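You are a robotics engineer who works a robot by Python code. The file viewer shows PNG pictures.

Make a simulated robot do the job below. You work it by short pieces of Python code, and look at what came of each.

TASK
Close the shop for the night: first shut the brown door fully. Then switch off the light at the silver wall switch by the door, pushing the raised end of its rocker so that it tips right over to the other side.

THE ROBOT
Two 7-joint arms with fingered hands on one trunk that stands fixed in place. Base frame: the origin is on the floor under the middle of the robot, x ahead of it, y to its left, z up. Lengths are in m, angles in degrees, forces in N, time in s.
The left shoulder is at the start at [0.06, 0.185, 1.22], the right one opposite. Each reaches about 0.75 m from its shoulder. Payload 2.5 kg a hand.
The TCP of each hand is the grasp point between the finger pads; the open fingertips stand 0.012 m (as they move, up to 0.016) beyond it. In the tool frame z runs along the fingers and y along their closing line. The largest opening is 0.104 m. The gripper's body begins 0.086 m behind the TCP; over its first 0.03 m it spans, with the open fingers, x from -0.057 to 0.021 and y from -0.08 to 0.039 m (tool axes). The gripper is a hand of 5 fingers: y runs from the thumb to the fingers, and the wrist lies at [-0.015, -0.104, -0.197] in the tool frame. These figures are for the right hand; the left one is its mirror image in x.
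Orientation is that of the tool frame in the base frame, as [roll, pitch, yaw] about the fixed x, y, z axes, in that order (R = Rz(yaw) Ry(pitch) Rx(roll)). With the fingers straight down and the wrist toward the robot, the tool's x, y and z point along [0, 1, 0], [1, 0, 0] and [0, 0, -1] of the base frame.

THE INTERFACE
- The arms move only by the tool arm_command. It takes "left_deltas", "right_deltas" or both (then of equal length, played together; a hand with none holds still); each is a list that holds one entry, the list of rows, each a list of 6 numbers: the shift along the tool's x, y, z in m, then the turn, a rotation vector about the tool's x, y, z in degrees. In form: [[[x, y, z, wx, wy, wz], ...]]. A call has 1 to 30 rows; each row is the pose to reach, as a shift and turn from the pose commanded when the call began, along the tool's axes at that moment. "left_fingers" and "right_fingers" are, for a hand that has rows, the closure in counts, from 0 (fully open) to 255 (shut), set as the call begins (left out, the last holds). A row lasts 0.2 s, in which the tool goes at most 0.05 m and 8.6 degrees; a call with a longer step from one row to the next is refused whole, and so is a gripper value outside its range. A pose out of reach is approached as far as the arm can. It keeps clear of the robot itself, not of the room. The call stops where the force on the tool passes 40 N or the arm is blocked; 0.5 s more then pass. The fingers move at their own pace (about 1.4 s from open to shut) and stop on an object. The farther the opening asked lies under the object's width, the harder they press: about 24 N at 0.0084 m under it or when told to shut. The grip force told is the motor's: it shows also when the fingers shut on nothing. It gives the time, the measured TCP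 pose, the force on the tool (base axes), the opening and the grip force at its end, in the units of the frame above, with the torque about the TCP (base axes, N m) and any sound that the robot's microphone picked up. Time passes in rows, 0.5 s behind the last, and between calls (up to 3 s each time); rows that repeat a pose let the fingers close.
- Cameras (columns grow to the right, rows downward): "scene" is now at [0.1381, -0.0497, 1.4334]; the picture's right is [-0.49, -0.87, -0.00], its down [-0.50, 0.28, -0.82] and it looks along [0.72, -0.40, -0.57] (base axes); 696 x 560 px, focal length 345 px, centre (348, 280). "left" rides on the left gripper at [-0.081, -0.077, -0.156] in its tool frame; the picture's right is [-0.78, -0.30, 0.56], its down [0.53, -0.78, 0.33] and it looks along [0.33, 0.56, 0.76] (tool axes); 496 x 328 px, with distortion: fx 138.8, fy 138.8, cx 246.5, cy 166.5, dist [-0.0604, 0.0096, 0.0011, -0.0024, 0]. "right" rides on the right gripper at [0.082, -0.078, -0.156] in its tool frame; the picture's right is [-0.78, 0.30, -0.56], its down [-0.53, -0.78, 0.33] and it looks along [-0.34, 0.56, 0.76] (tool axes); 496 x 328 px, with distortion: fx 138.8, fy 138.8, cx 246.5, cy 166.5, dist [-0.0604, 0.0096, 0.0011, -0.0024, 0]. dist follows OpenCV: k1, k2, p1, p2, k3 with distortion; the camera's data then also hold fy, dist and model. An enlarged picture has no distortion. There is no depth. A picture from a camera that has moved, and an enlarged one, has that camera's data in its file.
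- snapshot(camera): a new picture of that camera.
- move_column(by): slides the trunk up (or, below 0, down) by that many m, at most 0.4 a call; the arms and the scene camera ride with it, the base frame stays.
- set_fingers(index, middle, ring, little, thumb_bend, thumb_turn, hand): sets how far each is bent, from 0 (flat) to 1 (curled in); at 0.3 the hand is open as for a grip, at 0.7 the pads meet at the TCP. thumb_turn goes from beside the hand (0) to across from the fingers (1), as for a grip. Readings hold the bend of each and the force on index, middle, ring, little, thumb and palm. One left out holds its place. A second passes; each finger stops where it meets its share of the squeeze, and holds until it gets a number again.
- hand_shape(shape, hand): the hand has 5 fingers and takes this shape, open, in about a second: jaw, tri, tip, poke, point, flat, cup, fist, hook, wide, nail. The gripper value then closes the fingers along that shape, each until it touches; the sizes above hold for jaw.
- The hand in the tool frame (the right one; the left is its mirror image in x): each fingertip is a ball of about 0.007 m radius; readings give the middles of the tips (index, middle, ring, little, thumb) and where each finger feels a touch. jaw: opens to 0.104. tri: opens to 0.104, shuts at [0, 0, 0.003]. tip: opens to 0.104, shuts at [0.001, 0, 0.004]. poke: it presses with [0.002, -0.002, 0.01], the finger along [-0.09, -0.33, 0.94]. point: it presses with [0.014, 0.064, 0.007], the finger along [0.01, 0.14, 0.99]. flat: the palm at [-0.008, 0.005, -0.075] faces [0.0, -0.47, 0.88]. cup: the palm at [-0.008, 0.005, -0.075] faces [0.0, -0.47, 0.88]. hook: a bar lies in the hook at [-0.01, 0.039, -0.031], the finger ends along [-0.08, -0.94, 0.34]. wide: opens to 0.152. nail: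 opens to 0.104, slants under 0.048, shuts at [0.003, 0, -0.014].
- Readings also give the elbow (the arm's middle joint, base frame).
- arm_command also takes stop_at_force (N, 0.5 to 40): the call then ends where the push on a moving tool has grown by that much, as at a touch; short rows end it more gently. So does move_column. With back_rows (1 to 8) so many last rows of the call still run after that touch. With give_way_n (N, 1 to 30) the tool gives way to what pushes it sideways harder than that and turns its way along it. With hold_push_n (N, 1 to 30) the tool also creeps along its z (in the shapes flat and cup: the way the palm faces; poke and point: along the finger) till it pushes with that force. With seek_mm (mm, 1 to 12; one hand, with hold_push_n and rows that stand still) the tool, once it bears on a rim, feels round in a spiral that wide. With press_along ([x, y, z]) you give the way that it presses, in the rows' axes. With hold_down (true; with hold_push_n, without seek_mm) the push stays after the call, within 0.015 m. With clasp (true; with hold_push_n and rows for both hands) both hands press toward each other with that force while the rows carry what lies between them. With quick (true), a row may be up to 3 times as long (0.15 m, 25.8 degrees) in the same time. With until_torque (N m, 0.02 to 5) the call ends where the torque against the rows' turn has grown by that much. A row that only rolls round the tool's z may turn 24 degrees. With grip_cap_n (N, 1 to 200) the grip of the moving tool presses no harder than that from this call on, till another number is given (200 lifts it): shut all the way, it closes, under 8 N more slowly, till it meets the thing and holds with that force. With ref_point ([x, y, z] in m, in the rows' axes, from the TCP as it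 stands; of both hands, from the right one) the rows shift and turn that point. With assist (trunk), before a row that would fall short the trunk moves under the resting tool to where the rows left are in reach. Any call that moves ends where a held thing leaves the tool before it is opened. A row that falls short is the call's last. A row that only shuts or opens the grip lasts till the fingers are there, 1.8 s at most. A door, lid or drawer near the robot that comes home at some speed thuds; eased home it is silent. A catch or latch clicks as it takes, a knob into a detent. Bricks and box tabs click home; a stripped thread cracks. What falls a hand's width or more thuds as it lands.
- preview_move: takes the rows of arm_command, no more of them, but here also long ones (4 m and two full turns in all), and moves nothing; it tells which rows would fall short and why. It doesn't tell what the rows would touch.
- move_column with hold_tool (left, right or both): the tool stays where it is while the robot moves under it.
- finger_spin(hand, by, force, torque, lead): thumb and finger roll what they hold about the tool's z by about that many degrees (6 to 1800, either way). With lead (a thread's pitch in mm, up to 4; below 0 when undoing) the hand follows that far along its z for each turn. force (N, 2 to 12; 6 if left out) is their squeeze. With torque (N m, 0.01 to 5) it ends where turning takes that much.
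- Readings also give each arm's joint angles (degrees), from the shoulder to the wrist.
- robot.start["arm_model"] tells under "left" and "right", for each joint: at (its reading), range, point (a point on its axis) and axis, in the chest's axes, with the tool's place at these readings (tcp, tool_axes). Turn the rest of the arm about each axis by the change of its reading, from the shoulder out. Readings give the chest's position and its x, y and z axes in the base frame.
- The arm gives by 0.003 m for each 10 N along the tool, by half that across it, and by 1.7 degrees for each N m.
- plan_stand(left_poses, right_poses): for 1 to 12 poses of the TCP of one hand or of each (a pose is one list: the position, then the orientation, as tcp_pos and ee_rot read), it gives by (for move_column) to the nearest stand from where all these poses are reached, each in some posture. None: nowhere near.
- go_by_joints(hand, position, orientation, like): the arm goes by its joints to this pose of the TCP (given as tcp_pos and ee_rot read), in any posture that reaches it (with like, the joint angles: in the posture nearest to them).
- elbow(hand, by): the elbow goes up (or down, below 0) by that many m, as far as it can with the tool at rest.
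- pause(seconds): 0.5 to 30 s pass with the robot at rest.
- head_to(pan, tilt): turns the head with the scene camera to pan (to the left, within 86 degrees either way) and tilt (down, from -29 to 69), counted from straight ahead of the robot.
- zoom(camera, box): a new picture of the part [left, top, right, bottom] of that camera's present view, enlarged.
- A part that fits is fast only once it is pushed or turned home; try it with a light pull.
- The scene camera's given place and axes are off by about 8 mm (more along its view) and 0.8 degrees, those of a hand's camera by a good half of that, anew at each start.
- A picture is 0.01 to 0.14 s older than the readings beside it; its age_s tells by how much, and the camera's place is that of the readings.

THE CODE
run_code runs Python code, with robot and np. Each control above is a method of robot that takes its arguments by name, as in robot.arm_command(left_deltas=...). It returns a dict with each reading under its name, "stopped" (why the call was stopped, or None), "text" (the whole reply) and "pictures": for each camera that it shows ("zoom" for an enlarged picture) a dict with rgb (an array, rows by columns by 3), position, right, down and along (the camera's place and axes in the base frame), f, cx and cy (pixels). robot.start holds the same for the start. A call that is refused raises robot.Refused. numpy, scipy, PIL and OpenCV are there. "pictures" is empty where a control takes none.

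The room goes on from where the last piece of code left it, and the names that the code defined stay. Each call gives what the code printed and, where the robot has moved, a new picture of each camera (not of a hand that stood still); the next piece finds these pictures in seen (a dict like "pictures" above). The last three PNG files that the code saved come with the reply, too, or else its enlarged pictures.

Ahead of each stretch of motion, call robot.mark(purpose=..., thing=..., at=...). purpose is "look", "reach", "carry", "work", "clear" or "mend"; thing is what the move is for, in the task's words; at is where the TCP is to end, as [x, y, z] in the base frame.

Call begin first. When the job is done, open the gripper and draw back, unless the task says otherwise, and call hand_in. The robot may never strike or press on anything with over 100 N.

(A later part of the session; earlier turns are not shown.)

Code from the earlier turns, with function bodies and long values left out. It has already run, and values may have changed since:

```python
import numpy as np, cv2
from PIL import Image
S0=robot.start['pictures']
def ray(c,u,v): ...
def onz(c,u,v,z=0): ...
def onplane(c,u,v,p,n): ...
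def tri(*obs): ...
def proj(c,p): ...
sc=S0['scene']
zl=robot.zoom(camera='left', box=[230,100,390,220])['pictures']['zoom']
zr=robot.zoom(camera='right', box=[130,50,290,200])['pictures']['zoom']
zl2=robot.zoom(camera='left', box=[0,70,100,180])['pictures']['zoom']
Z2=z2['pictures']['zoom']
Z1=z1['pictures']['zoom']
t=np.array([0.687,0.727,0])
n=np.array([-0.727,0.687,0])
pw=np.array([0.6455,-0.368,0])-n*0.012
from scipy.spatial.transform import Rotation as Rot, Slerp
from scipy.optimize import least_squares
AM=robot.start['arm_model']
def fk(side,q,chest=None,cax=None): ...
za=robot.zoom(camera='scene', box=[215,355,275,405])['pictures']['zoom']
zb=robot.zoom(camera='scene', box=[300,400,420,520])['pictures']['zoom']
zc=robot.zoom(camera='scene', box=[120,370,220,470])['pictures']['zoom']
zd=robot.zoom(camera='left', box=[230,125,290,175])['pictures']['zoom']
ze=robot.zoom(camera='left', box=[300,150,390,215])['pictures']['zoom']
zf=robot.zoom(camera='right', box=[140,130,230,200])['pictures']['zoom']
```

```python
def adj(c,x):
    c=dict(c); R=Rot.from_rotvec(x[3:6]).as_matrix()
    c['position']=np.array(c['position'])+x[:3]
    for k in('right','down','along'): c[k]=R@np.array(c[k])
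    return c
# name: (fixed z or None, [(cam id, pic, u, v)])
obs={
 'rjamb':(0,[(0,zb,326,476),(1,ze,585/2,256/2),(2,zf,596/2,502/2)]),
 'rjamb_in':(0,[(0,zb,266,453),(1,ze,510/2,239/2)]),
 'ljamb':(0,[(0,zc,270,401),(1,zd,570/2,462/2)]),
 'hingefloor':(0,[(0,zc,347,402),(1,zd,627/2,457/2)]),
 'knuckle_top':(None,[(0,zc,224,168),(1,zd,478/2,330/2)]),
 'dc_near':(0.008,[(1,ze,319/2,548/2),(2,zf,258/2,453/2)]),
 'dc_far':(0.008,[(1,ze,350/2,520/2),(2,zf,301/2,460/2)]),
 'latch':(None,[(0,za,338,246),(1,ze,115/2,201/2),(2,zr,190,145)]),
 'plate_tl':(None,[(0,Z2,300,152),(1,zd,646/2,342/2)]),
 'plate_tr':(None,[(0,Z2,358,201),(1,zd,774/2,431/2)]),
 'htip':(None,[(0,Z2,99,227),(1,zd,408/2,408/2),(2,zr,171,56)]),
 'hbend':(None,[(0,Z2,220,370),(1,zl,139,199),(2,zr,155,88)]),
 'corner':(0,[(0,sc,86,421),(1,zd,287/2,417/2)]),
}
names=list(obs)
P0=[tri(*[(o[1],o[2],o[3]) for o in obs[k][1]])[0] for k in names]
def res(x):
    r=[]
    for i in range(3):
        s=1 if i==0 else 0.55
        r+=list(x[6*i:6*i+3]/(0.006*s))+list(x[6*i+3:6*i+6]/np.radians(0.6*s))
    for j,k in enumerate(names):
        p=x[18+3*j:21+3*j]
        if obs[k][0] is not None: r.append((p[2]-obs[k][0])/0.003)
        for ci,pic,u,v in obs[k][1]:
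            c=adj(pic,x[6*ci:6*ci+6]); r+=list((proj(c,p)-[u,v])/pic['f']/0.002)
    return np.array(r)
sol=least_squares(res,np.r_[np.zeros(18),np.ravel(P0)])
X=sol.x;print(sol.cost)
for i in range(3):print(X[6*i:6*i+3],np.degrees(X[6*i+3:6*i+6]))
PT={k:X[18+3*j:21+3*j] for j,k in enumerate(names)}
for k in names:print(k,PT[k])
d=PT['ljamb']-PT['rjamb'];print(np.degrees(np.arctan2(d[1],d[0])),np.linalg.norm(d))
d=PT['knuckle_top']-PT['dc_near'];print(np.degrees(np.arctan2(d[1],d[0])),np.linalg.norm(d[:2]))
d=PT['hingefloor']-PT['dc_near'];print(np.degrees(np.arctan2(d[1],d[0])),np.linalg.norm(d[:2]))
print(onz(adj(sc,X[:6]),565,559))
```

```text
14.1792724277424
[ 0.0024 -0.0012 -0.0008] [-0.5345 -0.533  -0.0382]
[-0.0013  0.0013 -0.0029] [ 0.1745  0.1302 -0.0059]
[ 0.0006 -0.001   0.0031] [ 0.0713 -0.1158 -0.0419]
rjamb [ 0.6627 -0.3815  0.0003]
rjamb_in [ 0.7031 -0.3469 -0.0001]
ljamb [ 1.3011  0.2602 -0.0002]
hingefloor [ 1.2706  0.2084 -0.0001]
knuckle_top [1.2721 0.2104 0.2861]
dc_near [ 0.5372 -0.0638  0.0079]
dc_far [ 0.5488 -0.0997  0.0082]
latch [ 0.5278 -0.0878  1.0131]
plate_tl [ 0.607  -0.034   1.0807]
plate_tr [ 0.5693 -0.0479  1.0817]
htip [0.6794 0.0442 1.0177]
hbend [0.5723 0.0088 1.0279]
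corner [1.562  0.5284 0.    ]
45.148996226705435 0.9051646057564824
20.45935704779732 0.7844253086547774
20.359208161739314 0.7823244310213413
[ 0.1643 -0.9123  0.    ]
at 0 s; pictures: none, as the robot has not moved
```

```python
H=np.array([1.271,0.209,0.]); TH0=20.4; TH1=45.6
def RE(e): return Rot.from_euler('xyz',e,degrees=True).as_matrix()
def EU(R): return Rot.from_matrix(R).as_euler('xyz',degrees=True)
def pose(r,s): return np.array(r[s+'_tcp_pos'],float),RE(r[s+'_ee_rot'])
def rows(cur,poses):
    p0,R0=cur
    return [[float(v) for v in np.r_[R0.T@(p-p0),np.degrees(Rot.from_matrix(R0.T@R).as_rotvec())]] for p,R in poses]
def Rshake(psi):
    a=np.radians(psi); z=np.array([np.cos(a),np.sin(a),0]); x=np.array([0,0,1.]); return np.c_[x,np.cross(z,x),z]
KN=np.array([0,0.040,-0.05])   # knuckle face of the fist in the tool frame
def doorpose(th,psi,off=0,r=0.725,z=1.21):
    a=np.radians(th); u=np.array([np.cos(a),np.sin(a),0]); nn=np.array([-u[1],u[0],0])
    c=H-r*u+off*nn+[0,0,z]; R=Rshake(psi)
    return c-R@KN,R
def ik(side,p,R,q0,w=0.02,qpref=None):
    lo,hi=np.array(AM[side]['range']).T
    q0=np.clip(q0,lo+1e-3,hi-1e-3)
    def f(q):
        pp,RR,P=fk(side,q)
        return np.r_[(pp-p)*100,Rot.from_matrix(R.T@RR).as_rotvec()*30,w*np.radians(q-q0)*10]
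    s=least_squares(f,q0,bounds=(lo,hi)); return s.x,np.linalg.norm(s.fun[:6])
def smooth(s): return s*s*(3-2*s)
def bez(P,s):
    P=[np.array(p,float) for p in P]
    while len(P)>1: P=[(1-s)*a+s*b for a,b in zip(P,P[1:])]
    return P[0]
def slerp(R0,R1,s): return R0@Rot.from_rotvec(Rot.from_matrix(R0.T@R1).as_rotvec()*s).as_matrix()
cur=robot.start
pr,Rr=pose(cur,'right'); pl,Rl=pose(cur,'left')
pre=doorpose(TH0,14,off=0.045)
print(pre, doorpose(TH1,24))
N=22
pathR=[(bez([pr,[0.36,-0.22,1.24],[0.44,0.03,1.21],pre[0]],smooth(i/N)),slerp(Rr,pre[1],smooth(i/N))) for i in range(1,N+1)]
pathL=[(bez([pl,[0.39,0.24,1.25]],smooth(min(1,i/13))),Rl) for i in range(1,N+1)]
q=np.array(cur['right_joint angles'],float)
for p,R in pathR+[doorpose(th,14+10*(th-TH0)/(TH1-TH0)) for th in np.linspace(TH0,TH1+1,8)]:
    q,e=ik('right',p,R,q); P=fk('right',q)[2]
    print(p,np.round(q),round(e,2),'elbow',P[3],'wrist',P[5])
r=robot.preview_move(right_deltas=[rows((pr,Rr),pathR)],left_deltas=[rows((pl,Rl),pathL)]);print(r['text'])
arc=[doorpose(th,14+10*(th-TH0)/(TH1-TH0)) for th in np.linspace(TH0,TH1+1.5,8)]
r=robot.preview_move(right_deltas=[rows((pr,Rr),pathR+arc)],left_deltas=[rows((pl,Rl),pathL+[pathL[-1]]*8)]);print(r['text'])
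```

```text
(array([0.6146, 0.0494, 1.21  ]), array([[ 0.    ,  0.2419,  0.9703],
       [ 0.    , -0.9703,  0.2419],
       [ 1.    ,  0.    ,  0.    ]])) (array([ 0.7932, -0.2521,  1.21  ]), array([[ 0.    ,  0.4067,  0.9135],
       [ 0.    , -0.9135,  0.4067],
       [ 1.    ,  0.    ,  0.    ]]))
[ 0.2402 -0.2986  1.3166] [  36.  113.   28.  111.  -57.  104. -148.] 0.0 elbow [ 0.0059 -0.429   1.3233] wrist [ 0.1344 -0.3153  1.513 ]
[ 0.2465 -0.2942  1.3126] [  36.  112.   28.  113.  -58.  102. -145.] 0.0 elbow [ 0.008  -0.431   1.3196] wrist [ 0.1369 -0.3135  1.5067]
[ 0.2563 -0.2867  1.3065] [  37.  111.   27.  115.  -59.  100. -141.] 0.0 elbow [ 0.0113 -0.4338  1.3143] wrist [ 0.1407 -0.3096  1.4967]
[ 0.269  -0.2756  1.2987] [  37.  109.   26.  119.  -62.   96. -136.] 0.0 elbow [ 0.0155 -0.4368  1.3082] wrist [ 0.1455 -0.303   1.4832]
[ 0.2843 -0.2606  1.2897] [  37.  108.   25.  123.  -64.   92. -128.] 0.0 elbow [ 0.02   -0.4393  1.3031] wrist [ 0.1512 -0.2927  1.4666]
[ 0.3015 -0.2417  1.28  ] [  35.  107.   24.  128.  -68.   86. -119.] 0.0 elbow [ 0.0234 -0.4402  1.3019] wrist [ 0.1576 -0.2781  1.4474]
[ 0.3202 -0.2189  1.27  ] [  32.  109.   24.  134.  -73.   78. -108.] 0.0 elbow [ 0.0247 -0.438   1.3089] wrist [ 0.1647 -0.2586  1.4259]
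[ 0.3403 -0.1927  1.2602] [ 26. 113.  25. 139. -80.  68. -94.] 0.0 elbow [ 0.0256 -0.43    1.329 ] wrist [ 0.1729 -0.2343  1.4026]
[ 0.3615 -0.1639  1.2509] [ 17. 120.  29. 144. -90.  60. -74.] 0.0 elbow [ 0.0337 -0.413   1.3627] wrist [ 0.1823 -0.2054  1.3783]
[ 0.3836 -0.1335  1.2423] [   4.  130.   36.  144. -102.   56.  -51.] 0.87 elbow [ 0.0636 -0.3846  1.4019] wrist [ 0.2003 -0.1722  1.3618]
[ 0.4066 -0.1026  1.2348] [  -9.  140.   44.  144. -115.   61.  -27.] 0.93 elbow [ 0.1089 -0.3489  1.4289] wrist [ 0.2142 -0.1347  1.3371]
[ 0.4303 -0.0726  1.2282] [ -25.  147.   53.  144. -126.   74.   -8.] 0.0 elbow [ 0.1681 -0.3187  1.4281] wrist [ 0.2222 -0.1007  1.3056]
[ 0.4545 -0.0446  1.2229] [ -64.  147.   84.  138. -141.  103.  -17.] 0.05 elbow [ 0.2734 -0.3155  1.3221] wrist [ 0.2402 -0.0648  1.2836]
[ 0.4791 -0.0197  1.2186] [ -66.  147.   80.  134. -149.   99.  -12.] 2.81 elbow [ 0.2777 -0.3156  1.3124] wrist [ 0.2628 -0.0639  1.2695]
[0.5036 0.0013 1.2154] [ -66.  147.   76.  130. -153.   95.   -7.] 5.55 elbow [ 0.2782 -0.3159  1.3111] wrist [ 0.2831 -0.0653  1.2599]
[0.5276 0.0181 1.2131] [ -66.  147.   74.  127. -157.   91.   -2.] 8.08 elbow [ 0.2784 -0.3161  1.3102] wrist [ 0.3008 -0.0676  1.2535]
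[0.5503 0.0307 1.2116] [ -66.  147.   72.  124. -159.   88.    3.] 10.32 elbow [ 0.2786 -0.3163  1.3096] wrist [ 0.316  -0.0704  1.2495]
[0.571  0.0393 1.2107] [ -66.  147.   70.  121. -161.   86.    7.] 12.21 elbow [ 0.2787 -0.3164  1.3091] wrist [ 0.3289 -0.0733  1.2471]
[0.5888 0.0447 1.2102] [ -66.  147.   69.  119. -162.   85.   10.] 13.72 elbow [ 0.2787 -0.3165  1.3088] wrist [ 0.3392 -0.0761  1.2457]
[0.6026 0.0476 1.21  ] [ -66.  147.   69.  117. -162.   83.   12.] 14.82 elbow [ 0.2788 -0.3166  1.3086] wrist [ 0.347  -0.0783  1.245 ]
[0.6115 0.049  1.21  ] [ -66.  147.   68.  116. -163.   83.   14.] 15.5 elbow [ 0.2788 -0.3166  1.3085] wrist [ 0.3519 -0.0799  1.2447]
[0.6146 0.0494 1.21  ] [ -66.  147.   68.  116. -163.   82.   14.] 15.74 elbow [ 0.2788 -0.3166  1.3084] wrist [ 0.3535 -0.0804  1.2446]
[0.6303 0.0072 1.21  ] [ -66.  147.   66.  113. -163.   82.   15.] 13.0 elbow [ 0.279  -0.3169  1.3077] wrist [ 0.369  -0.0875  1.2392]
[ 0.6469 -0.0356  1.21  ] [ -66.  147.   63.  108. -164.   79.   17.] 10.02 elbow [ 0.2791 -0.3172  1.3069] wrist [ 0.3881 -0.0976  1.2339]
[ 0.6663 -0.0772  1.21  ] [ -66.  147.   61.  103. -164.   74.   17.] 7.54 elbow [ 0.2792 -0.3175  1.3062] wrist [ 0.411  -0.1114  1.2313]
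[ 0.6885 -0.1174  1.21  ] [ -66.  147.   59.   96. -164.   68.   18.] 5.73 elbow [ 0.2793 -0.3179  1.3054] wrist [ 0.437  -0.1312  1.2296]
[ 0.7132 -0.156   1.21  ] [ -66.  147.   56.   88. -164.   60.   19.] 4.73 elbow [ 0.2794 -0.3183  1.3045] wrist [ 0.464  -0.1579  1.2295]
[ 0.7404 -0.1929  1.21  ] [ -66.  147.   52.   79. -164.   50.   19.] 4.61 elbow [ 0.2794 -0.3189  1.3035] wrist [ 0.489  -0.1912  1.2315]
[ 0.77   -0.2278  1.21  ] [ -66.  147.   49.   71. -164.   40.   21.] 5.35 elbow [ 0.2794 -0.3195  1.3024] wrist [ 0.5087 -0.2278  1.2355]
[ 0.8019 -0.2607  1.21  ] [ -66.  147.   45.   63. -164.   30.   22.] 7.0 elbow [ 0.2794 -0.3202  1.3015] wrist [ 0.5212 -0.2627  1.2412]
right hand would fall short: row 10, 11, 12, 13, 14, 15, 16, 17, 18, 19, 20, 21, 22 (row 10: joint 4 at its end (1 is at the shoulder); short by 0.037 m and 8.0 degrees; another posture of the arm reaches the last pose; with assist the robot looks for a place from which the rows are in reach)
left fingertips at the last pose, as now bent (base frame): [[0.447, 0.236, 1.246], [0.448, 0.253, 1.245], [0.449, 0.27, 1.249], [0.446, 0.285, 1.268], [0.33, 0.242, 1.248]]
right fingertips at the last pose, as now bent (base frame): [[0.63, -0.005, 1.215], [0.631, -0.006, 1.198], [0.627, -0.007, 1.181], [0.609, -0.01, 1.166], [0.601, 0.108, 1.209]]
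right hand would fall short: row 10, 11, 12, 13, 14, 15, 16, 17, 18, 19, 20, 21, 22, 23, 24, 25, 26, 27, 28, 29, 30 (row 10: joint 4 at its end (1 is at the shoulder); short by 0.037 m and 8.0 degrees; another posture of the arm reaches the last pose; with assist the robot looks for a place from which the rows are in reach)
left fingertips at the last pose, as now bent (base frame): [[0.447, 0.236, 1.246], [0.448, 0.253, 1.245], [0.449, 0.27, 1.249], [0.446, 0.285, 1.268], [0.33, 0.242, 1.248]]
right fingertips at the last pose, as now bent (base frame): [[0.832, -0.316, 1.216], [0.833, -0.316, 1.199], [0.829, -0.318, 1.182], [0.811, -0.324, 1.167], [0.782, -0.21, 1.21]]
at 0 s; pictures: scene
```

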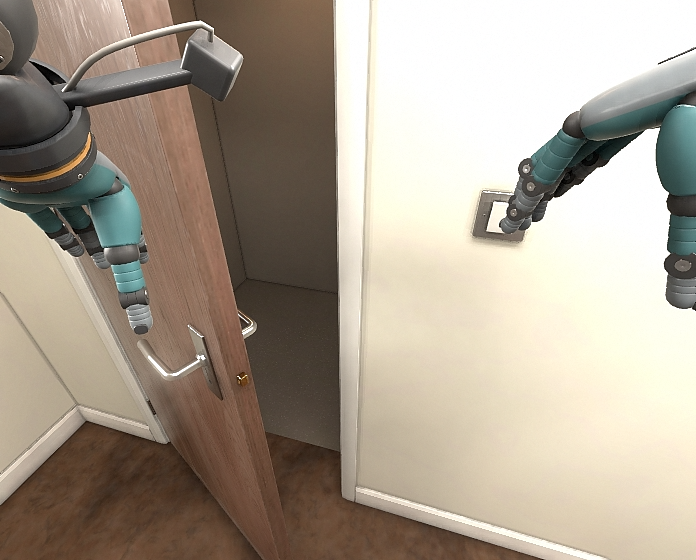

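```python
def iks(side,p,R,n=60,seed=0):
    rng=np.random.default_rng(seed); lo,hi=np.array(AM[side]['range']).T; out=[]
    for i in range(n):
        q,e=ik(side,p,R,rng.uniform(lo,hi),w=0.002)
        if e<0.1: out.append(q)
    return out
q0=np.array(cur['right_joint angles'],float)
for psi in (14,25):
    pre=doorpose(TH0,psi,off=0.04)
    S=iks('right',*pre)
    S.sort(key=lambda q:np.abs(q-q0).max())
    print(psi)
    for q in S: print(np.round(q),fk('right',q)[2][3])
```

```text
14
[  99.   -6. -107.   74. -164.  100.   15.] [ 0.3243 -0.139   1.2537]
[  99.   -6. -107.   74. -164.  100.   15.] [ 0.3243 -0.139   1.2537]
[  99.   -6. -107.   74. -164.  100.   15.] [ 0.3243 -0.139   1.2537]
[ 105.   -8. -116.   74. -154.   97.   22.] [ 0.3173 -0.1283  1.2804]
[ 106.   -8. -116.   74. -153.   97.   22.] [ 0.3167 -0.1274  1.2821]
[ 48. -23. -37.  74. 116.  76. -35.] [ 0.2525 -0.0685  1.0688]
[ 48. -23. -37.  74. 116.  76. -35.] [ 0.2525 -0.0685  1.0688]
[ 48. -23. -37.  74. 116.  76. -35.] [ 0.2525 -0.0685  1.0688]
[ 48. -23. -37.  74. 116.  76. -35.] [ 0.2525 -0.0685  1.0688]
[ 48. -23. -37.  74. 116.  76. -35.] [ 0.2525 -0.0685  1.0688]
[ 48. -23. -37.  74. 116.  76. -35.] [ 0.2525 -0.0685  1.0688]
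[ 48. -23. -37.  74. 116.  76. -35.] [ 0.2525 -0.0685  1.0688]
[ 48. -23. -37.  74. 116.  76. -35.] [ 0.2525 -0.0685  1.0688]
[ 48. -23. -37.  74. 116.  76. -35.] [ 0.2525 -0.0685  1.0688]
[ 124.  -23. -143.   74. -122.   81.   39.] [ 0.2717 -0.0685  1.3407]
[ 118.  -17. -134.   74.   48.  -87. -146.] [ 0.2902 -0.0919  1.3264]
[ 60. -12. -55.  74. 136.  89. -25.] [ 0.2911 -0.1123  1.0986]
[  93.   -4.  -99.   74.    6. -101. -172.] [ 0.3273 -0.1448  1.2281]
[  93.   -4.  -99.   74.    6. -101. -172.] [ 0.3273 -0.1448  1.2281]
[  93.   -4.  -99.   74.    6. -101. -172.] [ 0.3273 -0.1448  1.2281]
[  93.   -4.  -99.   74.    6. -101. -172.] [ 0.3273 -0.1448  1.2281]
[  93.   -4.  -99.   74.    6. -101. -172.] [ 0.3273 -0.1448  1.2281]
[  93.   -4.  -99.   74.    6. -101. -172.] [ 0.3273 -0.1448  1.2281]
[  93.   -4.  -99.   74.    6. -101. -172.] [ 0.3273 -0.1448  1.2281]
[ 78.  -5. -79.  74. 163.  99.  -8.] [ 0.3218 -0.1435  1.165 ]
[ 78.  -5. -80.  74. 164. 100.  -8.] [ 0.3222 -0.1439  1.1671]
[ 78.  -5. -80.  74. 164. 100.  -8.] [ 0.3222 -0.1439  1.1671]
[ 48. -23. -37.  74. -64. -76. 145.] [ 0.2525 -0.0685  1.0688]
[ 48. -23. -37.  74. -64. -76. 145.] [ 0.2525 -0.0685  1.0688]
[ 48. -23. -37.  74. -64. -76. 145.] [ 0.2525 -0.0685  1.0688]
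[ 48. -23. -37.  74. -64. -76. 145.] [ 0.2525 -0.0685  1.0688]
[ 48. -23. -37.  74. -64. -76. 145.] [ 0.2525 -0.0685  1.0688]
[ 48. -23. -37.  74. -64. -76. 145.] [ 0.2525 -0.0685  1.0688]
[ 57. -14. -51.  74. -48. -87. 152.] [ 0.2838 -0.1042  1.0903]
[ 58. -14. -52.  74. -48. -87. 153.] [ 0.2847 -0.1053  1.0913]
[ 67.  -8. -64.  74. -33. -94. 161.] [ 0.306  -0.1283  1.122 ]
[ 70.  -7. -69.  74. -28. -96. 164.] [ 0.3118 -0.1341  1.1343]
[ 73.  -6. -73.  74. -24. -98. 167.] [ 0.3165 -0.1388  1.1468]
[ 78.  -5. -79.  74. -17. -99. 172.] [ 0.3218 -0.1435  1.1652]
[ 78.  -5. -79.  74. -17. -99. 172.] [ 0.3218 -0.1435  1.1652]
[ 78.  -5. -79.  74. -17. -99. 172.] [ 0.3218 -0.1435  1.1652]
[ 78.  -5. -79.  74. -17. -99. 172.] [ 0.3218 -0.1435  1.1652]
[ 78.  -5. -79.  74. -17. -99. 172.] [ 0.3218 -0.1435  1.1652]
25
[ 103.    2. -111.   87. -164.   93.   19.] [ 0.3245 -0.1736  1.2744]
[ 103.    2. -111.   87. -164.   93.   19.] [ 0.3245 -0.1736  1.2744]
[ 103.    2. -111.   87. -164.   93.   19.] [ 0.3245 -0.1736  1.2744]
[ 105.    1. -112.   87. -163.   92.   21.] [ 0.3233 -0.1715  1.2795]
[ 109.   -1. -117.   87. -158.   90.   25.] [ 0.3182 -0.1631  1.2967]
[ 39. -23. -31.  87. 122.  63. -48.] [ 0.2279 -0.0701  1.0407]
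[ 39. -23. -31.  87. 122.  63. -48.] [ 0.2279 -0.0701  1.0407]
[ 39. -23. -31.  87. 122.  63. -48.] [ 0.2279 -0.0701  1.0407]
[ 39. -23. -31.  87. 122.  63. -48.] [ 0.2279 -0.0701  1.0407]
[ 39. -23. -31.  87. 122.  63. -48.] [ 0.2279 -0.0701  1.0407]
[ 43. -17. -37.  87. 127.  69. -44.] [ 0.2453 -0.0924  1.045 ]
[ 125.  -14. -139.   87.   43.  -79. -136.] [ 0.2803 -0.1079  1.3559]
[ 54.  -7. -51.  87. 140.  81. -33.] [ 0.282  -0.1377  1.0719]
[ 131.  -21. -147.   87. -129.   72.   50.] [ 0.2585 -0.0782  1.3687]
[  94.    4. -100.   87.    5.  -94. -171.] [ 0.3301 -0.1847  1.2343]
[  93.    4.  -98.   87.    4.  -95. -172.] [ 0.3303 -0.1855  1.2292]
[  93.    4.  -98.   87.    4.  -95. -172.] [ 0.3303 -0.1855  1.2292]
[  93.    4.  -98.   87.    4.  -95. -172.] [ 0.3303 -0.1855  1.2292]
[  93.    4.  -98.   87.    4.  -95. -172.] [ 0.3303 -0.1855  1.2292]
[  93.    4.  -98.   87.    4.  -95. -172.] [ 0.3303 -0.1855  1.2292]
[ 75.   4. -78.  87. 164.  93. -10.] [ 0.3226 -0.1828  1.1543]
[ 75.   4. -78.  87. 164.  93. -10.] [ 0.3226 -0.1828  1.1543]
[ 75.   4. -78.  87. 164.  93. -10.] [ 0.3226 -0.1828  1.1543]
[ 75.   4. -78.  87. 164.  93. -10.] [ 0.3226 -0.1828  1.1543]
[ 39. -23. -31.  87. -58. -63. 132.] [ 0.2279 -0.0701  1.0407]
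[ 39. -23. -31.  87. -58. -63. 132.] [ 0.2279 -0.0701  1.0407]
[ 39. -23. -31.  87. -58. -63. 132.] [ 0.2279 -0.0701  1.0407]
[ 39. -23. -31.  87. -58. -63. 132.] [ 0.2279 -0.0701  1.0407]
[ 41. -21. -33.  87. -57. -65. 133.] [ 0.2342 -0.0782  1.0417]
[ 49. -11. -45.  87. -46. -76. 142.] [ 0.2667 -0.1191  1.0574]
[ 66.   1. -67.  87. -26. -89. 160.] [ 0.3103 -0.1703  1.1176]
[ 68.   1. -69.  87. -24. -90. 162.] [ 0.3133 -0.1734  1.1247]
[ 78.   4. -80.  87. -13. -93. 172.] [ 0.3248 -0.1847  1.164 ]
[ 78.   4. -80.  87. -13. -93. 172.] [ 0.3248 -0.1847  1.164 ]
[ 78.   4. -80.  87. -13. -93. 172.] [ 0.3248 -0.1847  1.164 ]
[ 78.   4. -80.  87. -13. -93. 172.] [ 0.3248 -0.1847  1.164 ]
at 0 s; pictures: none, as the robot has not moved
```

```python
import time
lo,hi=np.array(AM['right']['range']).T
def rodr(a,th):
    K=np.array([[0,-a[2],a[1]],[a[2],0,-a[0]],[-a[1],a[0],0]]); return np.eye(3)+np.sin(th)*K+(1-np.cos(th))*K@K
_M={s:([np.array(p,float) for p in AM[s]['point']],[np.array(a,float)/np.linalg.norm(a) for a in AM[s]['axis']]) for s in AM}
CH=np.array(robot.start['chest position']); CA=np.array(robot.start['chest axes']).T
def fk(side,q,chest=None):
    m=AM[side];pts,ax=_M[side];R=np.eye(3);T=np.zeros(3);P=[]
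    for i in range(7):
        P.append(R@pts[i]+T); Ri=rodr(ax[i],np.radians(q[i]-m['at'][i]))
        T=R@(pts[i]-Ri@pts[i])+T; R=R@Ri
    c=CH if chest is None else np.array(chest)
    U,_,V=np.linalg.svd(CA@R@np.array(m['tool_axes']).T)
    return CA@(R@np.array(m['tcp'])+T)+c, U@V, np.array(P)@CA.T+c
TIPF=np.array([-0.011,0.106,-0.019]); DF=np.array([0,0.88,0.47])
TIPP=np.array([0.014,0.063,0.0]); DP=np.array([0.01,0.14,0.99])
def doorpt(th,r=0.715,z=1.2,off=0):
    a=np.radians(th); u=np.array([np.cos(a),np.sin(a),0]); nn=np.array([-u[1],u[0],0])
    return H-r*u+(off+0.007)*nn+[0,0,z], nn
nw=np.array([-0.717,0.697,0]); SW=np.array([0.497,-0.562,1.2])
def ang(a,b): return np.degrees(np.arccos(np.clip(a@b/np.linalg.norm(a)/np.linalg.norm(b),-1,1)))
def cost(x):
    Q=x[:28].reshape(4,7); z=x[28]; r=[]
    prev=q0
    for k,q in enumerate(Q):
        p,R,P=fk('right',q)
        if k<3:
            c,nn=doorpt([TH0,33,TH1+1][k],z=z); r+=list((p+R@TIPF-c)*300)
            r.append(max(0,ang(R@DF,-nn)-[52,35,18][k])*0.3)
        else:
            r+=list((p+R@TIPP-SW)*300); r.append(max(0,ang(R@DP,-nw)-20)*0.3)
        r+=list(np.maximum(0,q-(hi-25))*0.1)+list(np.maximum(0,(lo+25)-q)*0.1)
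        r.append(max(0,40-q[3])*0.1)
        r+=list((q-prev)*(0.01 if k==0 else 0.02)); prev=q
    r.append(max(0,1.16-z)*100);r.append(max(0,z-1.3)*100)
    return np.array(r)
inits=[[[90,10,-110,90,-140,80,-60],[90,10,-110,80,-140,70,-60],[90,15,-110,50,-140,40,-60],[80,50,-90,100,-130,70,-80]],
       [[40,0,-40,100,-50,-70,40],[40,0,-40,90,-40,-60,40],[60,15,-40,50,0,-30,20],[20,30,-20,100,0,-30,0]],
       [[40,0,-40,100,-50,-70,-50],[40,0,-40,90,-40,-60,-50],[60,15,-40,50,0,-30,-50],[20,30,-20,100,0,-30,-50]]]
sols=[]
for I in inits:
    s=least_squares(cost,np.r_[np.ravel(I),1.2],x_scale=np.r_[np.ones(28)*30,0.1],max_nfev=80); sols.append(s.x)
    print('cost',s.cost,'z',s.x[28])
    for q in s.x[:28].reshape(4,7):
        p,R,P=fk('right',q); print(np.round(q),'tcp',p,'eul',np.round(EU(R)),'x',np.round(R[:,0],2),'fing',np.round(R@DF,2),'elbow',np.round(P[3],2),'wr',np.round(P[5],2))
```

```text
cost 3.7970447684947226 z 1.2329441824423335
[ 110.   13.  -79.   89. -119.   90.  -45.] tcp [0.5373 0.0554 1.2403] eul [-170.  -44.   39.] x [0.57 0.45 0.69] fing [ 0.82 -0.35 -0.45] elbow [ 0.31 -0.23  1.31] wr [0.37 0.01 1.38]
[ 113.   21.  -93.   76. -124.   78.  -23.] tcp [ 0.6515 -0.0723  1.2646] eul [-147.  -58.   -8.] x [ 0.53 -0.07  0.84] fing [ 0.67 -0.57 -0.47] elbow [ 0.3  -0.26  1.32] wr [ 0.45 -0.07  1.37]
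[ 108.   25. -108.   54. -138.   43.   -6.] tcp [ 0.7582 -0.2071  1.2746] eul [-103.  -72.  -56.] x [ 0.18 -0.26  0.95] fing [ 0.73 -0.61 -0.3 ] elbow [ 0.3  -0.28  1.29] wr [ 0.54 -0.18  1.31]
[ 124.   50. -122.   69. -123.   92.   23.] tcp [ 0.5412 -0.5256  1.2299] eul [-112.  -47. -116.] x [-0.3  -0.62  0.73] fing [-0.22 -0.7  -0.68] elbow [ 0.22 -0.38  1.31] wr [ 0.47 -0.34  1.34]
cost 6.645637457357629 z 1.1599355445500894
[ 30.  -3. -47. 103. -49. -71.  80.] tcp [0.5531 0.0265 1.0823] eul [130. -27.  81.] x [0.14 0.88 0.46] fing [ 0.89 -0.31  0.33] elbow [ 0.2  -0.16  0.99] wr [0.33 0.03 1.12]
[ 35.   2. -30.  89. -51. -62.  81.] tcp [ 0.6388 -0.1097  1.0782] eul [129. -24.  68.] x [0.34 0.84 0.41] fing [ 0.79 -0.5   0.36] elbow [ 0.23 -0.18  1.01] wr [ 0.42 -0.06  1.11]
[ 54.   4. -11.  56. -41. -40.  79.] tcp [ 0.7446 -0.2298  1.0887] eul [135. -30.  62.] x [0.4  0.77 0.5 ] fing [ 0.78 -0.57  0.25] elbow [ 0.29 -0.2   1.07] wr [ 0.53 -0.17  1.14]
[ 36.  11.  16.  94. -65. -65.  92.] tcp [ 0.5151 -0.517   1.1575] eul [129. -50.  14.] x [0.63 0.16 0.76] fing [-0.07 -0.96  0.25] elbow [ 0.23 -0.24  1.02] wr [ 0.42 -0.31  1.17]
cost 6.170767423969073 z 1.1598984381415862
[ 34.  -1. -56.  86. -95. -69. -99.] tcp [ 0.5054 -0.0104  1.2101] eul [ -17.   -4. -109.] x [-0.32 -0.95  0.07] fing [ 0.93 -0.3   0.19] elbow [ 0.22 -0.17  1.  ] wr [0.36 0.04 1.05]
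[ 41.   1. -37.  80. -80. -77. -50.] tcp [ 0.5639 -0.1974  1.1812] eul [ -18.   54. -104.] x [-0.15 -0.57 -0.81] fing [ 0.92 -0.38  0.1 ] elbow [ 0.25 -0.18  1.02] wr [ 0.44 -0.03  1.1 ]
[ 60.  -1.  -4.  55. -50. -60.   5.] tcp [ 0.6857 -0.3046  1.0978] eul [147.  41.  62.] x [ 0.35  0.66 -0.66] fing [ 0.9  -0.42  0.06] elbow [ 0.3  -0.18  1.1 ] wr [ 0.54 -0.16  1.19]
[ 29.   2.  38. 107. -43. -31.  30.] tcp [ 0.4799 -0.5389  1.1423] eul [117. -12.  33.] x [0.82 0.53 0.21] fing [ 0.34 -0.75  0.56] elbow [ 0.2  -0.21  0.99] wr [ 0.35 -0.36  1.14]
at 0 s; pictures: none, as the robot has not moved
```

```python
def Rfing(yaw,pitch,roll,D=DF):
    # tool orientation with finger direction D at yaw, pitch (down +); roll 0 = thumb side up, + toward palm down
    a,b=np.radians([yaw,pitch]); d=np.array([np.cos(a)*np.cos(b),np.sin(a)*np.cos(b),-np.sin(b)])
    up=np.array([0,0,1.])-d*d[2]; up/=np.linalg.norm(up); left=np.cross(up,d)
    x=up*np.cos(np.radians(roll))+left*np.sin(np.radians(roll))
    D=D/np.linalg.norm(D); xt=np.array([1,0,0.])-D*D[0]; xt/=np.linalg.norm(xt)
    return np.c_[d,x,np.cross(d,x)]@np.c_[D,xt,np.cross(D,xt)].T
ZP=1.23
def pushpose(th,off=0):
    s=np.clip((th-TH0)/(TH1-TH0),0,1)
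    R=Rfing(-25-13*s,26-8*s,30-22*s); c,nn=doorpt(th,z=ZP,off=off)
    return c-R@TIPF,R
pre=pushpose(TH0,0.035)
WR=np.array([-0.015,-0.104,-0.197])
HP=np.array([TIPF,[0.01,0.1,-0.022],[-0.03,0.102,-0.022],[-0.05,0.08,-0.035],[0.042,0.0,-0.05],[0,0.03,-0.07],[-0.045,0.03,-0.07],[0.082,-0.078,-0.156],WR,[-0.015,-0.05,-0.125]])
HR=np.array([.008,.008,.008,.008,.01,.015,.015,.035,.05,.05])
def doordist(p,th=TH0):
    a=np.radians(th); u=np.array([np.cos(a),np.sin(a),0]); nn=np.array([-u[1],u[0],0])
    s=-(p-H)@u; d=(p-H)@nn
    return np.hypot(max(0,s-0.783), max(0,d,-0.04-d))
w0=pr+Rr@WR; w1=pre[0]+pre[1]@WR
print(w0,w1)
N=22
def mkpath():
    out=[]
    for i in range(1,N+1):
        s=smooth(i/N)
        w=bez([w0,[0.25,-0.27,1.49],[0.27,0.02,1.45],w1],s)
        R=slerp(Rr,pre[1],s**1.8)
        R=Rot.from_euler('z',22*np.sin(np.pi*s**1.3),degrees=True).as_matrix()@R
        out.append((w-R@WR,R))
    return out
pathR=mkpath()
pathL=[(bez([pl,[0.40,0.30,1.25]],smooth(min(1,i/14))),Rl) for i in range(1,N+1)]
arc=[pushpose(th) for th in np.linspace(TH0,TH1+1.5,8)]
q=q0.copy();last=(pr,Rr)
HPL=HP*[-1,1,1]
for k,(p,R) in enumerate(pathR+arc):
    q,e=ik('right',p,R,q); P=fk('right',q)[2]
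    pts=p+HP@R.T; L=pathL[min(k,N-1)]; ptl=L[0]+HPL@L[1].T
    dl=(np.linalg.norm(pts[:,None]-ptl[None],axis=2)-HR[:,None]-HR[None]).min()
    dh=(np.linalg.norm(pts-[0.138,-0.05,1.433],axis=1)-HR).min()
    print(k+1,np.round(q),round(e,2),'door %.3f left %.3f head %.3f'%(min(doordist(a)-b for a,b in zip(pts,HR)),dl,dh),'step %.3f %.1f'%(np.linalg.norm(p-last[0]),np.degrees(Rot.from_matrix(last[1].T@R).magnitude())),np.round(P[3],2))
    last=(p,R)
r=robot.preview_move(right_deltas=[rows((pr,Rr),pathR+arc)],left_deltas=[rows((pl,Rl),pathL+[pathL[-1]]*8)]);print(r['text'])
```

```text
[ 0.134  -0.316   1.5149] [0.3551 0.0492 1.3709]
1 [  35.  114.   29.  111.  -57.  104. -149.] 0.0 door 0.274 left 0.175 head 0.139 step 0.002 0.1 [ 0.01 -0.43  1.33]
2 [  34.  114.   29.  111.  -57.  102. -149.] 0.0 door 0.267 left 0.180 head 0.137 step 0.007 0.4 [ 0.01 -0.43  1.33]
3 [  32.  115.   29.  111.  -57.  100. -148.] 0.0 door 0.255 left 0.185 head 0.133 step 0.012 0.8 [ 0.01 -0.43  1.33]
4 [  29.  117.   30.  112.  -56.   96. -148.] 0.0 door 0.238 left 0.185 head 0.126 step 0.016 1.1 [ 0.01 -0.42  1.34]
5 [  25.  119.   31.  113.  -55.   91. -147.] 0.0 door 0.216 left 0.185 head 0.117 step 0.022 1.5 [ 0.02 -0.42  1.35]
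6 [  21.  121.   33.  114.  -53.   86. -146.] 0.0 door 0.190 left 0.184 head 0.105 step 0.027 1.9 [ 0.02 -0.41  1.37]
7 [  16.  125.   35.  115.  -51.   79. -143.] 0.0 door 0.162 left 0.182 head 0.093 step 0.033 2.2 [ 0.03 -0.4   1.38]
8 [  11.  129.   37.  116.  -49.   72. -140.] 0.0 door 0.135 left 0.178 head 0.082 step 0.038 2.4 [ 0.04 -0.39  1.4 ]
9 [   6.  135.   40.  116.  -47.   65. -136.] 0.0 door 0.108 left 0.171 head 0.078 step 0.042 2.7 [ 0.05 -0.37  1.42]
10 [   2.  141.   43.  116.  -46.   58. -130.] 0.0 door 0.082 left 0.159 head 0.085 step 0.044 3.2 [ 0.07 -0.34  1.44]
11 [  -4.  147.   46.  114.  -46.   52. -123.] 0.0 door 0.065 left 0.145 head 0.094 step 0.045 3.9 [ 0.09 -0.32  1.45]
12 [ -19.  147.   62.  112.  -61.   56. -104.] 0.0 door 0.058 left 0.127 head 0.089 step 0.043 4.9 [ 0.14 -0.32  1.44]
13 [-44. 147.  90. 111. -82.  72. -87.] 0.69 door 0.064 left 0.106 head 0.093 step 0.041 6.1 [ 0.23 -0.32  1.39]
14 [-48. 147.  90. 112. -88.  69. -77.] 2.97 door 0.070 left 0.086 head 0.104 step 0.036 7.3 [ 0.24 -0.32  1.38]
15 [-52. 147.  90. 113. -95.  67. -67.] 4.98 door 0.073 left 0.071 head 0.120 step 0.032 8.3 [ 0.25 -0.32  1.37]
16 [ -55.  147.   90.  114. -101.   67.  -58.] 6.65 door 0.075 left 0.067 head 0.137 step 0.027 8.8 [ 0.25 -0.32  1.35]
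17 [ -58.  147.   90.  113. -106.   68.  -49.] 7.93 door 0.072 left 0.072 head 0.154 step 0.023 8.8 [ 0.26 -0.32  1.34]
18 [ -61.  147.   90.  113. -111.   69.  -41.] 8.83 door 0.062 left 0.083 head 0.168 step 0.020 8.2 [ 0.27 -0.32  1.34]
19 [ -63.  147.   90.  113. -115.   70.  -35.] 9.43 door 0.052 left 0.093 head 0.180 step 0.017 7.1 [ 0.27 -0.32  1.33]
20 [ -64.  147.   90.  112. -117.   72.  -30.] 9.77 door 0.043 left 0.091 head 0.189 step 0.014 5.5 [ 0.27 -0.32  1.32]
21 [ -65.  147.   90.  112. -119.   72.  -27.] 9.94 door 0.037 left 0.090 head 0.195 step 0.009 3.5 [ 0.27 -0.32  1.32]
22 [ -65.  147.   90.  112. -119.   73.  -26.] 10.0 door 0.034 left 0.090 head 0.197 step 0.003 1.2 [ 0.28 -0.32  1.32]
23 [ -66.  147.   90.  109. -119.   74.  -29.] 7.64 door -0.001 left 0.124 head 0.197 step 0.035 0.0 [ 0.28 -0.32  1.32]
24 [ -66.  147.   89.  105. -122.   74.  -27.] 5.16 door -0.008 left 0.163 head 0.206 step 0.048 4.7 [ 0.28 -0.32  1.32]
25 [ -66.  147.   87.  101. -125.   73.  -26.] 3.09 door -0.015 left 0.202 head 0.224 step 0.048 4.7 [ 0.28 -0.32  1.31]
26 [ -66.  147.   84.   95. -127.   70.  -25.] 1.55 door -0.008 left 0.240 head 0.250 step 0.049 4.6 [ 0.28 -0.32  1.31]
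27 [ -66.  147.   80.   88. -129.   65.  -24.] 0.68 door -0.018 left 0.278 head 0.281 step 0.049 4.6 [ 0.28 -0.32  1.31]
28 [ -66.  147.   76.   80. -130.   57.  -23.] 0.63 door 0.005 left 0.316 head 0.316 step 0.050 4.6 [ 0.28 -0.32  1.31]
29 [ -66.  147.   71.   72. -131.   49.  -21.] 1.49 door 0.032 left 0.354 head 0.355 step 0.050 4.6 [ 0.28 -0.32  1.31]
30 [ -66.  147.   66.   65. -129.   41.  -21.] 3.09 door 0.048 left 0.395 head 0.397 step 0.049 2.8 [ 0.28 -0.32  1.31]
right hand would fall short: row 13, 14, 15, 16, 17, 18, 19, 20, 21, 22, 23, 24, 25, 26, 27, 28, 29, 30 (row 13: joint 2 at its end (1 is at the shoulder); short by 0.013 m and 2.0 degrees; another posture of the arm reaches the last pose; with assist the robot looks for a place from which the rows are in reach)
left fingertips at the last pose, as now bent (base frame): [[0.457, 0.296, 1.246], [0.458, 0.313, 1.245], [0.459, 0.33, 1.249], [0.456, 0.345, 1.268], [0.34, 0.302, 1.247]]
right fingertips at the last pose, as now bent (base frame): [[0.783, -0.258, 1.25], [0.779, -0.257, 1.234], [0.77, -0.257, 1.219], [0.748, -0.263, 1.21], [0.735, -0.153, 1.269]]
at 0 s; pictures: scene
```

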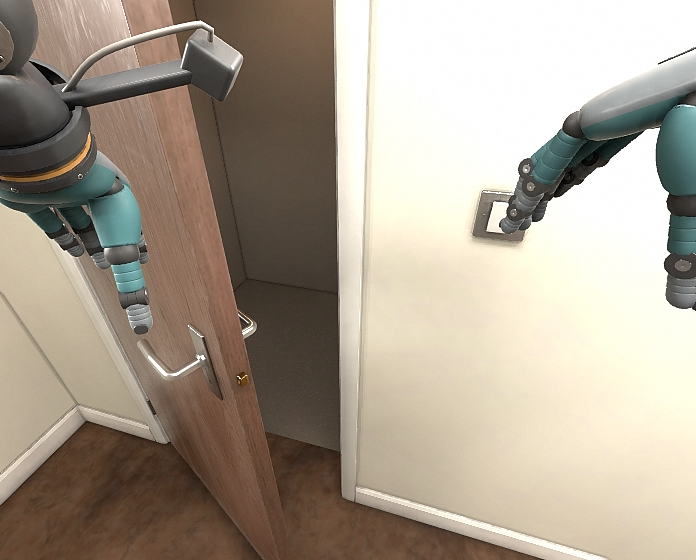

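```python
qpre,e=ik('right',*pre,np.array([105,13,-79,89,-119,90,-45.]));print(qpre,e)
def report(path,Q=None,pathL=None,th=TH0):
    last=path[0]
    for k,(p,R) in enumerate(path):
        pts=p+HP@R.T; L=pathL[min(k,len(pathL)-1)]; ptl=L[0]+HPL@L[1].T
        dl=(np.linalg.norm(pts[:,None]-ptl[None],axis=2)-HR[:,None]-HR[None]).min()
        dh=(np.linalg.norm(pts-[0.138,-0.05,1.433],axis=1)-HR).min()
        dw=min((a-H)@nw-b for a,b in zip(pts,HR))
        print(k+1,'' if Q is None else np.round(Q[k]),np.round(p,3),'door %.3f wall %.3f left %.3f head %.3f'%(min(doordist(a,th)-b for a,b in zip(pts,HR)),dw,dl,dh),'step %.3f %.1f'%(np.linalg.norm(p-last[0]),np.degrees(Rot.from_matrix(last[1].T@R).magnitude())))
        last=(p,R)
Q=[q0+(qpre-q0)*i/16 for i in range(1,17)]
report([fk('right',q)[:2] for q in Q],Q,[pathL[-1]])
# optimise a cubic Bezier in joint space
def jp(x,s): return bez([q0,x[:7],x[7:],qpre],s)
def c2(x):
    r=[];last=fk('right',q0)
    ss=np.linspace(0,1,17)[1:]; qp=q0
    for s in ss:
        q=jp(x,s);p,R,P=fk('right',q);pts=p+HP@R.T
        r.append(max(0,min(0.075,0.033+0.25*(1-s))-min(doordist(a)-b for a,b in zip(pts,HR)))*200)
        r.append(max(0,0.13-(np.linalg.norm(pts-[0.138,-0.05,1.433],axis=1)-HR).min())*100)
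        r+=list((p-last[0])*25)+list(Rot.from_matrix(last[1].T@R).as_rotvec()*6)+list((q-qp)*0.04)
        r+=list(np.maximum(0,q-(hi-10))*0.2)+list(np.maximum(0,(lo+10)-q)*0.2)
        last=(p,R);qp=q
    return np.array(r)
s=least_squares(c2,np.r_[q0+(qpre-q0)/3,q0+2*(qpre-q0)/3],x_scale=30,max_nfev=40);xj=s.x;print(s.cost)
N=24
Q=[jp(xj,smooth(i/N)*0.7+0.3*i/N) for i in range(1,N+1)]
off=pr-fk('right',q0)[0]
pathR=[(fk('right',q)[0]+off*(1-(i+1)/N),fk('right',q)[1]) for i,q in enumerate(Q)]
pathL=[(bez([pl,[0.40,0.30,1.25]],smooth(min(1,i/14))),Rl) for i in range(1,N+1)]
report(pathR,Q,pathL)
arc=[pushpose(th) for th in np.linspace(TH0,TH1+1.5,6)]
r=robot.preview_move(right_deltas=[rows((pr,Rr),pathR+arc)],left_deltas=[rows((pl,Rl),pathL+[pathL[-1]]*6)]);print(r['text'])
```

```text
[ 107.8729    6.2322  -78.5652   87.7701 -125.957    92.8721  -30.5722] 0.000695139780096266
1 [  41.  107.   22.  110.  -61.  104. -141.] [ 0.256 -0.311  1.309] door 0.283 wall 0.256 left 0.423 head 0.175 step 0.000 0.0
2 [  45.  100.   15.  108.  -65.  103. -133.] [ 0.281 -0.32   1.297] door 0.287 wall 0.228 left 0.445 head 0.212 step 0.029 11.7
3 [  50.   94.    9.  107.  -70.  103. -126.] [ 0.309 -0.322  1.284] door 0.284 wall 0.204 left 0.463 head 0.246 step 0.031 10.6
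4 [  54.   87.    2.  105.  -74.  102. -119.] [ 0.339 -0.317  1.271] door 0.275 wall 0.187 left 0.474 head 0.275 step 0.033 9.4
5 [  59.   80.   -5.  104.  -78.  101. -111.] [ 0.37  -0.304  1.259] door 0.258 wall 0.175 left 0.478 head 0.300 step 0.036 8.2
6 [  63.   74.  -11.  102.  -83.  100. -104.] [ 0.401 -0.284  1.248] door 0.228 wall 0.169 left 0.474 head 0.320 step 0.039 7.0
7 [ 68.  67. -18. 101. -87. 100. -97.] [ 0.431 -0.257  1.24 ] door 0.192 wall 0.169 left 0.462 head 0.323 step 0.041 5.7
8 [ 72.  60. -25.  99. -91.  99. -89.] [ 0.459 -0.224  1.233] door 0.152 wall 0.175 left 0.442 head 0.314 step 0.043 4.5
9 [ 77.  53. -32.  98. -96.  98. -82.] [ 0.482 -0.186  1.228] door 0.109 wall 0.185 left 0.416 head 0.300 step 0.045 3.5
10 [  81.   47.  -38.   97. -100.   97.  -75.] [ 0.501 -0.145  1.226] door 0.064 wall 0.200 left 0.383 head 0.282 step 0.045 2.8
11 [  86.   40.  -45.   95. -104.   97.  -67.] [ 0.516 -0.102  1.225] door 0.020 wall 0.219 left 0.342 head 0.263 step 0.045 2.7
12 [  90.   33.  -52.   94. -109.   96.  -60.] [ 0.527 -0.06   1.226] door -0.010 wall 0.240 left 0.297 head 0.242 step 0.044 3.3
13 [  94.   26.  -58.   92. -113.   95.  -53.] [ 0.533 -0.018  1.228] door -0.004 wall 0.263 left 0.243 head 0.223 step 0.042 4.3
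14 [  99.   20.  -65.   91. -117.   94.  -45.] [0.536 0.021 1.232] door -0.008 wall 0.287 left 0.189 head 0.208 step 0.040 5.4
15 [ 103.   13.  -72.   89. -122.   94.  -38.] [0.537 0.058 1.238] door 0.003 wall 0.312 left 0.137 head 0.199 step 0.038 6.5
16 [ 108.    6.  -79.   88. -126.   93.  -31.] [0.535 0.093 1.246] door 0.034 wall 0.337 left 0.090 head 0.197 step 0.036 7.6
13.213782025037439
1 [  38.  112.   27.  113.  -56.  104. -146.] [ 0.239 -0.296  1.311] door 0.274 wall 0.286 left 0.176 head 0.140 step 0.000 0.0
2 [  41.  109.   25.  115.  -56.  104. -143.] [ 0.24 -0.29  1.3 ] door 0.269 wall 0.288 left 0.185 head 0.140 step 0.012 2.9
3 [  44.  106.   22.  118.  -56.  103. -139.] [ 0.243 -0.281  1.289] door 0.262 wall 0.291 left 0.195 head 0.141 step 0.015 3.6
4 [  47.  102.   18.  120.  -56.  101. -135.] [ 0.248 -0.269  1.276] door 0.252 wall 0.295 left 0.205 head 0.141 step 0.018 4.2
5 [  51.   97.   13.  123.  -57.  100. -130.] [ 0.255 -0.253  1.264] door 0.238 wall 0.300 left 0.215 head 0.141 step 0.021 4.6
6 [  55.   92.    8.  126.  -59.   98. -124.] [ 0.264 -0.235  1.253] door 0.221 wall 0.306 left 0.226 head 0.140 step 0.024 4.9
7 [  59.   86.    2.  129.  -61.   97. -117.] [ 0.274 -0.212  1.243] door 0.200 wall 0.313 left 0.237 head 0.138 step 0.026 5.0
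8 [  63.   81.   -4.  130.  -64.   95. -110.] [ 0.286 -0.187  1.237] door 0.178 wall 0.323 left 0.248 head 0.136 step 0.029 5.0
9 [  67.   74.  -11.  132.  -68.   93. -103.] [ 0.297 -0.159  1.233] door 0.156 wall 0.334 left 0.256 head 0.134 step 0.031 4.8
10 [ 72.  68. -17. 133. -72.  92. -95.] [ 0.309 -0.128  1.23 ] door 0.135 wall 0.348 left 0.260 head 0.133 step 0.033 4.6
11 [ 75.  62. -24. 132. -77.  90. -88.] [ 0.321 -0.097  1.23 ] door 0.113 wall 0.362 left 0.259 head 0.134 step 0.034 4.3
12 [ 79.  55. -31. 132. -82.  89. -80.] [ 0.334 -0.065  1.23 ] door 0.094 wall 0.376 left 0.251 head 0.139 step 0.034 3.9
13 [ 83.  49. -38. 130. -88.  88. -73.] [ 0.347 -0.033  1.229] door 0.081 wall 0.389 left 0.236 head 0.147 step 0.034 3.7
14 [ 86.  43. -45. 127. -93.  87. -66.] [ 0.362 -0.003  1.228] door 0.073 wall 0.399 left 0.212 head 0.137 step 0.034 3.7
15 [ 89.  37. -51. 124. -99.  86. -60.] [0.378 0.025 1.226] door 0.073 wall 0.407 left 0.186 head 0.130 step 0.032 3.9
16 [  92.   32.  -56.  120. -104.   86.  -54.] [0.396 0.049 1.223] door 0.073 wall 0.409 left 0.162 head 0.129 step 0.030 4.3
17 [  95.   27.  -61.  116. -108.   87.  -48.] [0.416 0.069 1.221] door 0.074 wall 0.407 left 0.141 head 0.133 step 0.028 4.8
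18 [  98.   22.  -66.  111. -113.   87.  -44.] [0.437 0.084 1.22 ] door 0.074 wall 0.400 left 0.126 head 0.141 step 0.026 5.2
19 [ 100.   18.  -69.  107. -116.   88.  -40.] [0.459 0.094 1.22 ] door 0.071 wall 0.390 left 0.116 head 0.152 step 0.024 5.5
20 [ 102.   15.  -72.  102. -119.   89.  -37.] [0.479 0.099 1.223] door 0.065 wall 0.377 left 0.111 head 0.163 step 0.022 5.5
21 [ 104.   12.  -75.   97. -122.   90.  -35.] [0.498 0.1   1.228] door 0.057 wall 0.365 left 0.109 head 0.174 step 0.019 5.2
22 [ 106.    9.  -76.   93. -124.   91.  -33.] [0.514 0.099 1.234] door 0.049 wall 0.353 left 0.104 head 0.184 step 0.017 4.6
23 [ 107.    7.  -78.   90. -125.   92.  -31.] [0.526 0.096 1.241] door 0.041 wall 0.344 left 0.096 head 0.191 step 0.014 3.8
24 [ 108.    6.  -79.   88. -126.   93.  -31.] [0.535 0.093 1.246] door 0.034 wall 0.337 left 0.090 head 0.197 step 0.010 2.8
every row is in reach
left fingertips at the last pose, as now bent (base frame): [[0.457, 0.296, 1.246], [0.458, 0.313, 1.245], [0.459, 0.33, 1.249], [0.456, 0.345, 1.268], [0.34, 0.302, 1.247]]
right fingertips at the last pose, as now bent (base frame): [[0.783, -0.258, 1.25], [0.779, -0.257, 1.234], [0.77, -0.257, 1.219], [0.748, -0.263, 1.21], [0.735, -0.153, 1.269]]
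at 0 s; pictures: scene
```

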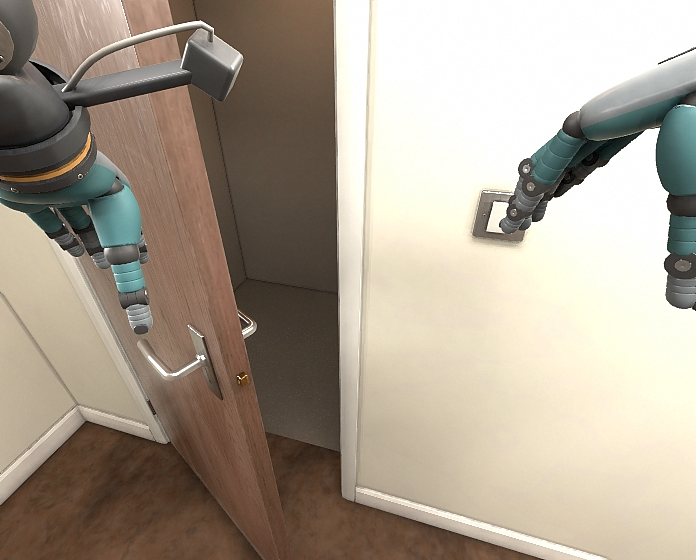

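```python
psw=(np.array([0.5412,-0.5256,1.2299]),RE([-112,-47,-116]))
back=(arc[-1][0]+nw*0.1,arc[-1][1])
seq=pathR[1::2]+arc[::2]+[arc[-1],back,(psw[0]+nw*0.08,psw[1]),psw]
r=robot.preview_move(right_deltas=[rows((pr,Rr),seq)],left_deltas=[rows((pl,Rl),pathL[1::2]+[pathL[-1]]*(len(seq)-12))]);print(r['text'].splitlines()[0])
def show(r,s='right'):
    print('stopped',r['stopped'],'t',r['time_s'])
    for k in ('tcp_pos','ee_rot','force','torque','joint angles','elbow','bend','finger forces','fingertips'): print(' ',k,r.get(s+'_'+k))
    print('  chest',r.get('chest position'))
    known=('time_s','left_','right_','trunk','chest','head')
    for l in r['text'].splitlines():
        if not l.startswith(known) or 'touch' in l or 'sound' in l: print('  >',l)
robot.mark(purpose='reach',thing='brown door',at=[float(v) for v in pathR[-1][0]])
r=robot.hand_shape(shape='flat',hand='right');show(r)
tips=np.array(r['right_fingertips']);print(tips)
if np.linalg.norm(tips[1]-TIPF)<0.012:
    r=robot.arm_command(right_deltas=[rows((pr,Rr),pathR)],left_deltas=[rows((pl,Rl),pathL)]);show(r)
    print(r['left_tcp_pos'],r['left_joint angles'])
    cmdR=pathR[-1]
```

```text
right hand would fall short: row 9, 10, 11, 12, 13, 14, 15, 16, 17 (row 9: joint 2 at its end (1 is at the shoulder); short by 0.031 m and 6.0 degrees; another posture of the arm reaches the last pose; with assist the robot looks for a place from which the rows are in reach)
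stopped None t 0.9
  tcp_pos [0.2378, -0.2998, 1.3181]
  ee_rot [-180.0, -0.2, 90.0]
  force [0.7, -0.3, 0.1]
  torque [-0.01, -0.01, 0.03]
  joint angles [36.4, 113.9, 28.9, 111.2, -56.4, 104.9, -148.0]
  elbow [0.0045, -0.4264, 1.3258]
  bend [0.0, 0.03, 0.03, 0.05, 0.33, 0.08]
  finger forces [0.0, 0.0, 0.0, 0.1, 0.0, 0.1]
  fingertips [[0.0107, 0.0943, -0.0213], [-0.0108, 0.1035, -0.0165], [-0.0314, 0.0949, -0.0207], [-0.0538, 0.0722, -0.0316], [0.049, 0.0508, -0.0446]]
  chest [0.0028, -0.0019, 1.2191]
[[ 0.0107  0.0943 -0.0213]
 [-0.0108  0.1035 -0.0165]
 [-0.0314  0.0949 -0.0207]
 [-0.0538  0.0722 -0.0316]
 [ 0.049   0.0508 -0.0446]]
stopped None t 5.7
  tcp_pos [0.4126, 0.0663, 1.2208]
  ee_rot [-151.5, -45.7, 50.1]
  force [1.0, 0.0, 0.6]
  torque [0.0, 0.0, 0.0]
  joint angles [-56.4, 146.1, 87.3, 118.1, -94.4, 60.6, -42.9]
  elbow [0.2559, -0.318, 1.3501]
  bend [0.0, 0.0, 0.0, 0.01, 0.7, 0.0]
  finger forces [0.1, 0.1, 0.0, 0.0, 0.0, 0.0]
  fingertips [[0.011, 0.0953, -0.0252], [-0.0109, 0.1055, -0.0199], [-0.0325, 0.0977, -0.0243], [-0.0552, 0.0738, -0.0341], [0.0397, 0.0568, -0.0472]]
  chest [0.0038, 0.0007, 1.2209]
  > right hand out of reach, approached as far as the arm can: row 17 (row 17: joint 2 at its end (1 is at the shoulder); short by 0.004 m and 1.0 degrees)
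  > left joints allow a turn about the tool's z of: [90.0, -110.0]
  > right joints allow a turn about the tool's z of: [0.0, -80.0]
[0.3995, 0.3026, 1.2512] [117.5, 71.7, -69.1, 105.3, 90.2, -102.2, 33.1]
at 6 s; pictures: scene, right, left
```

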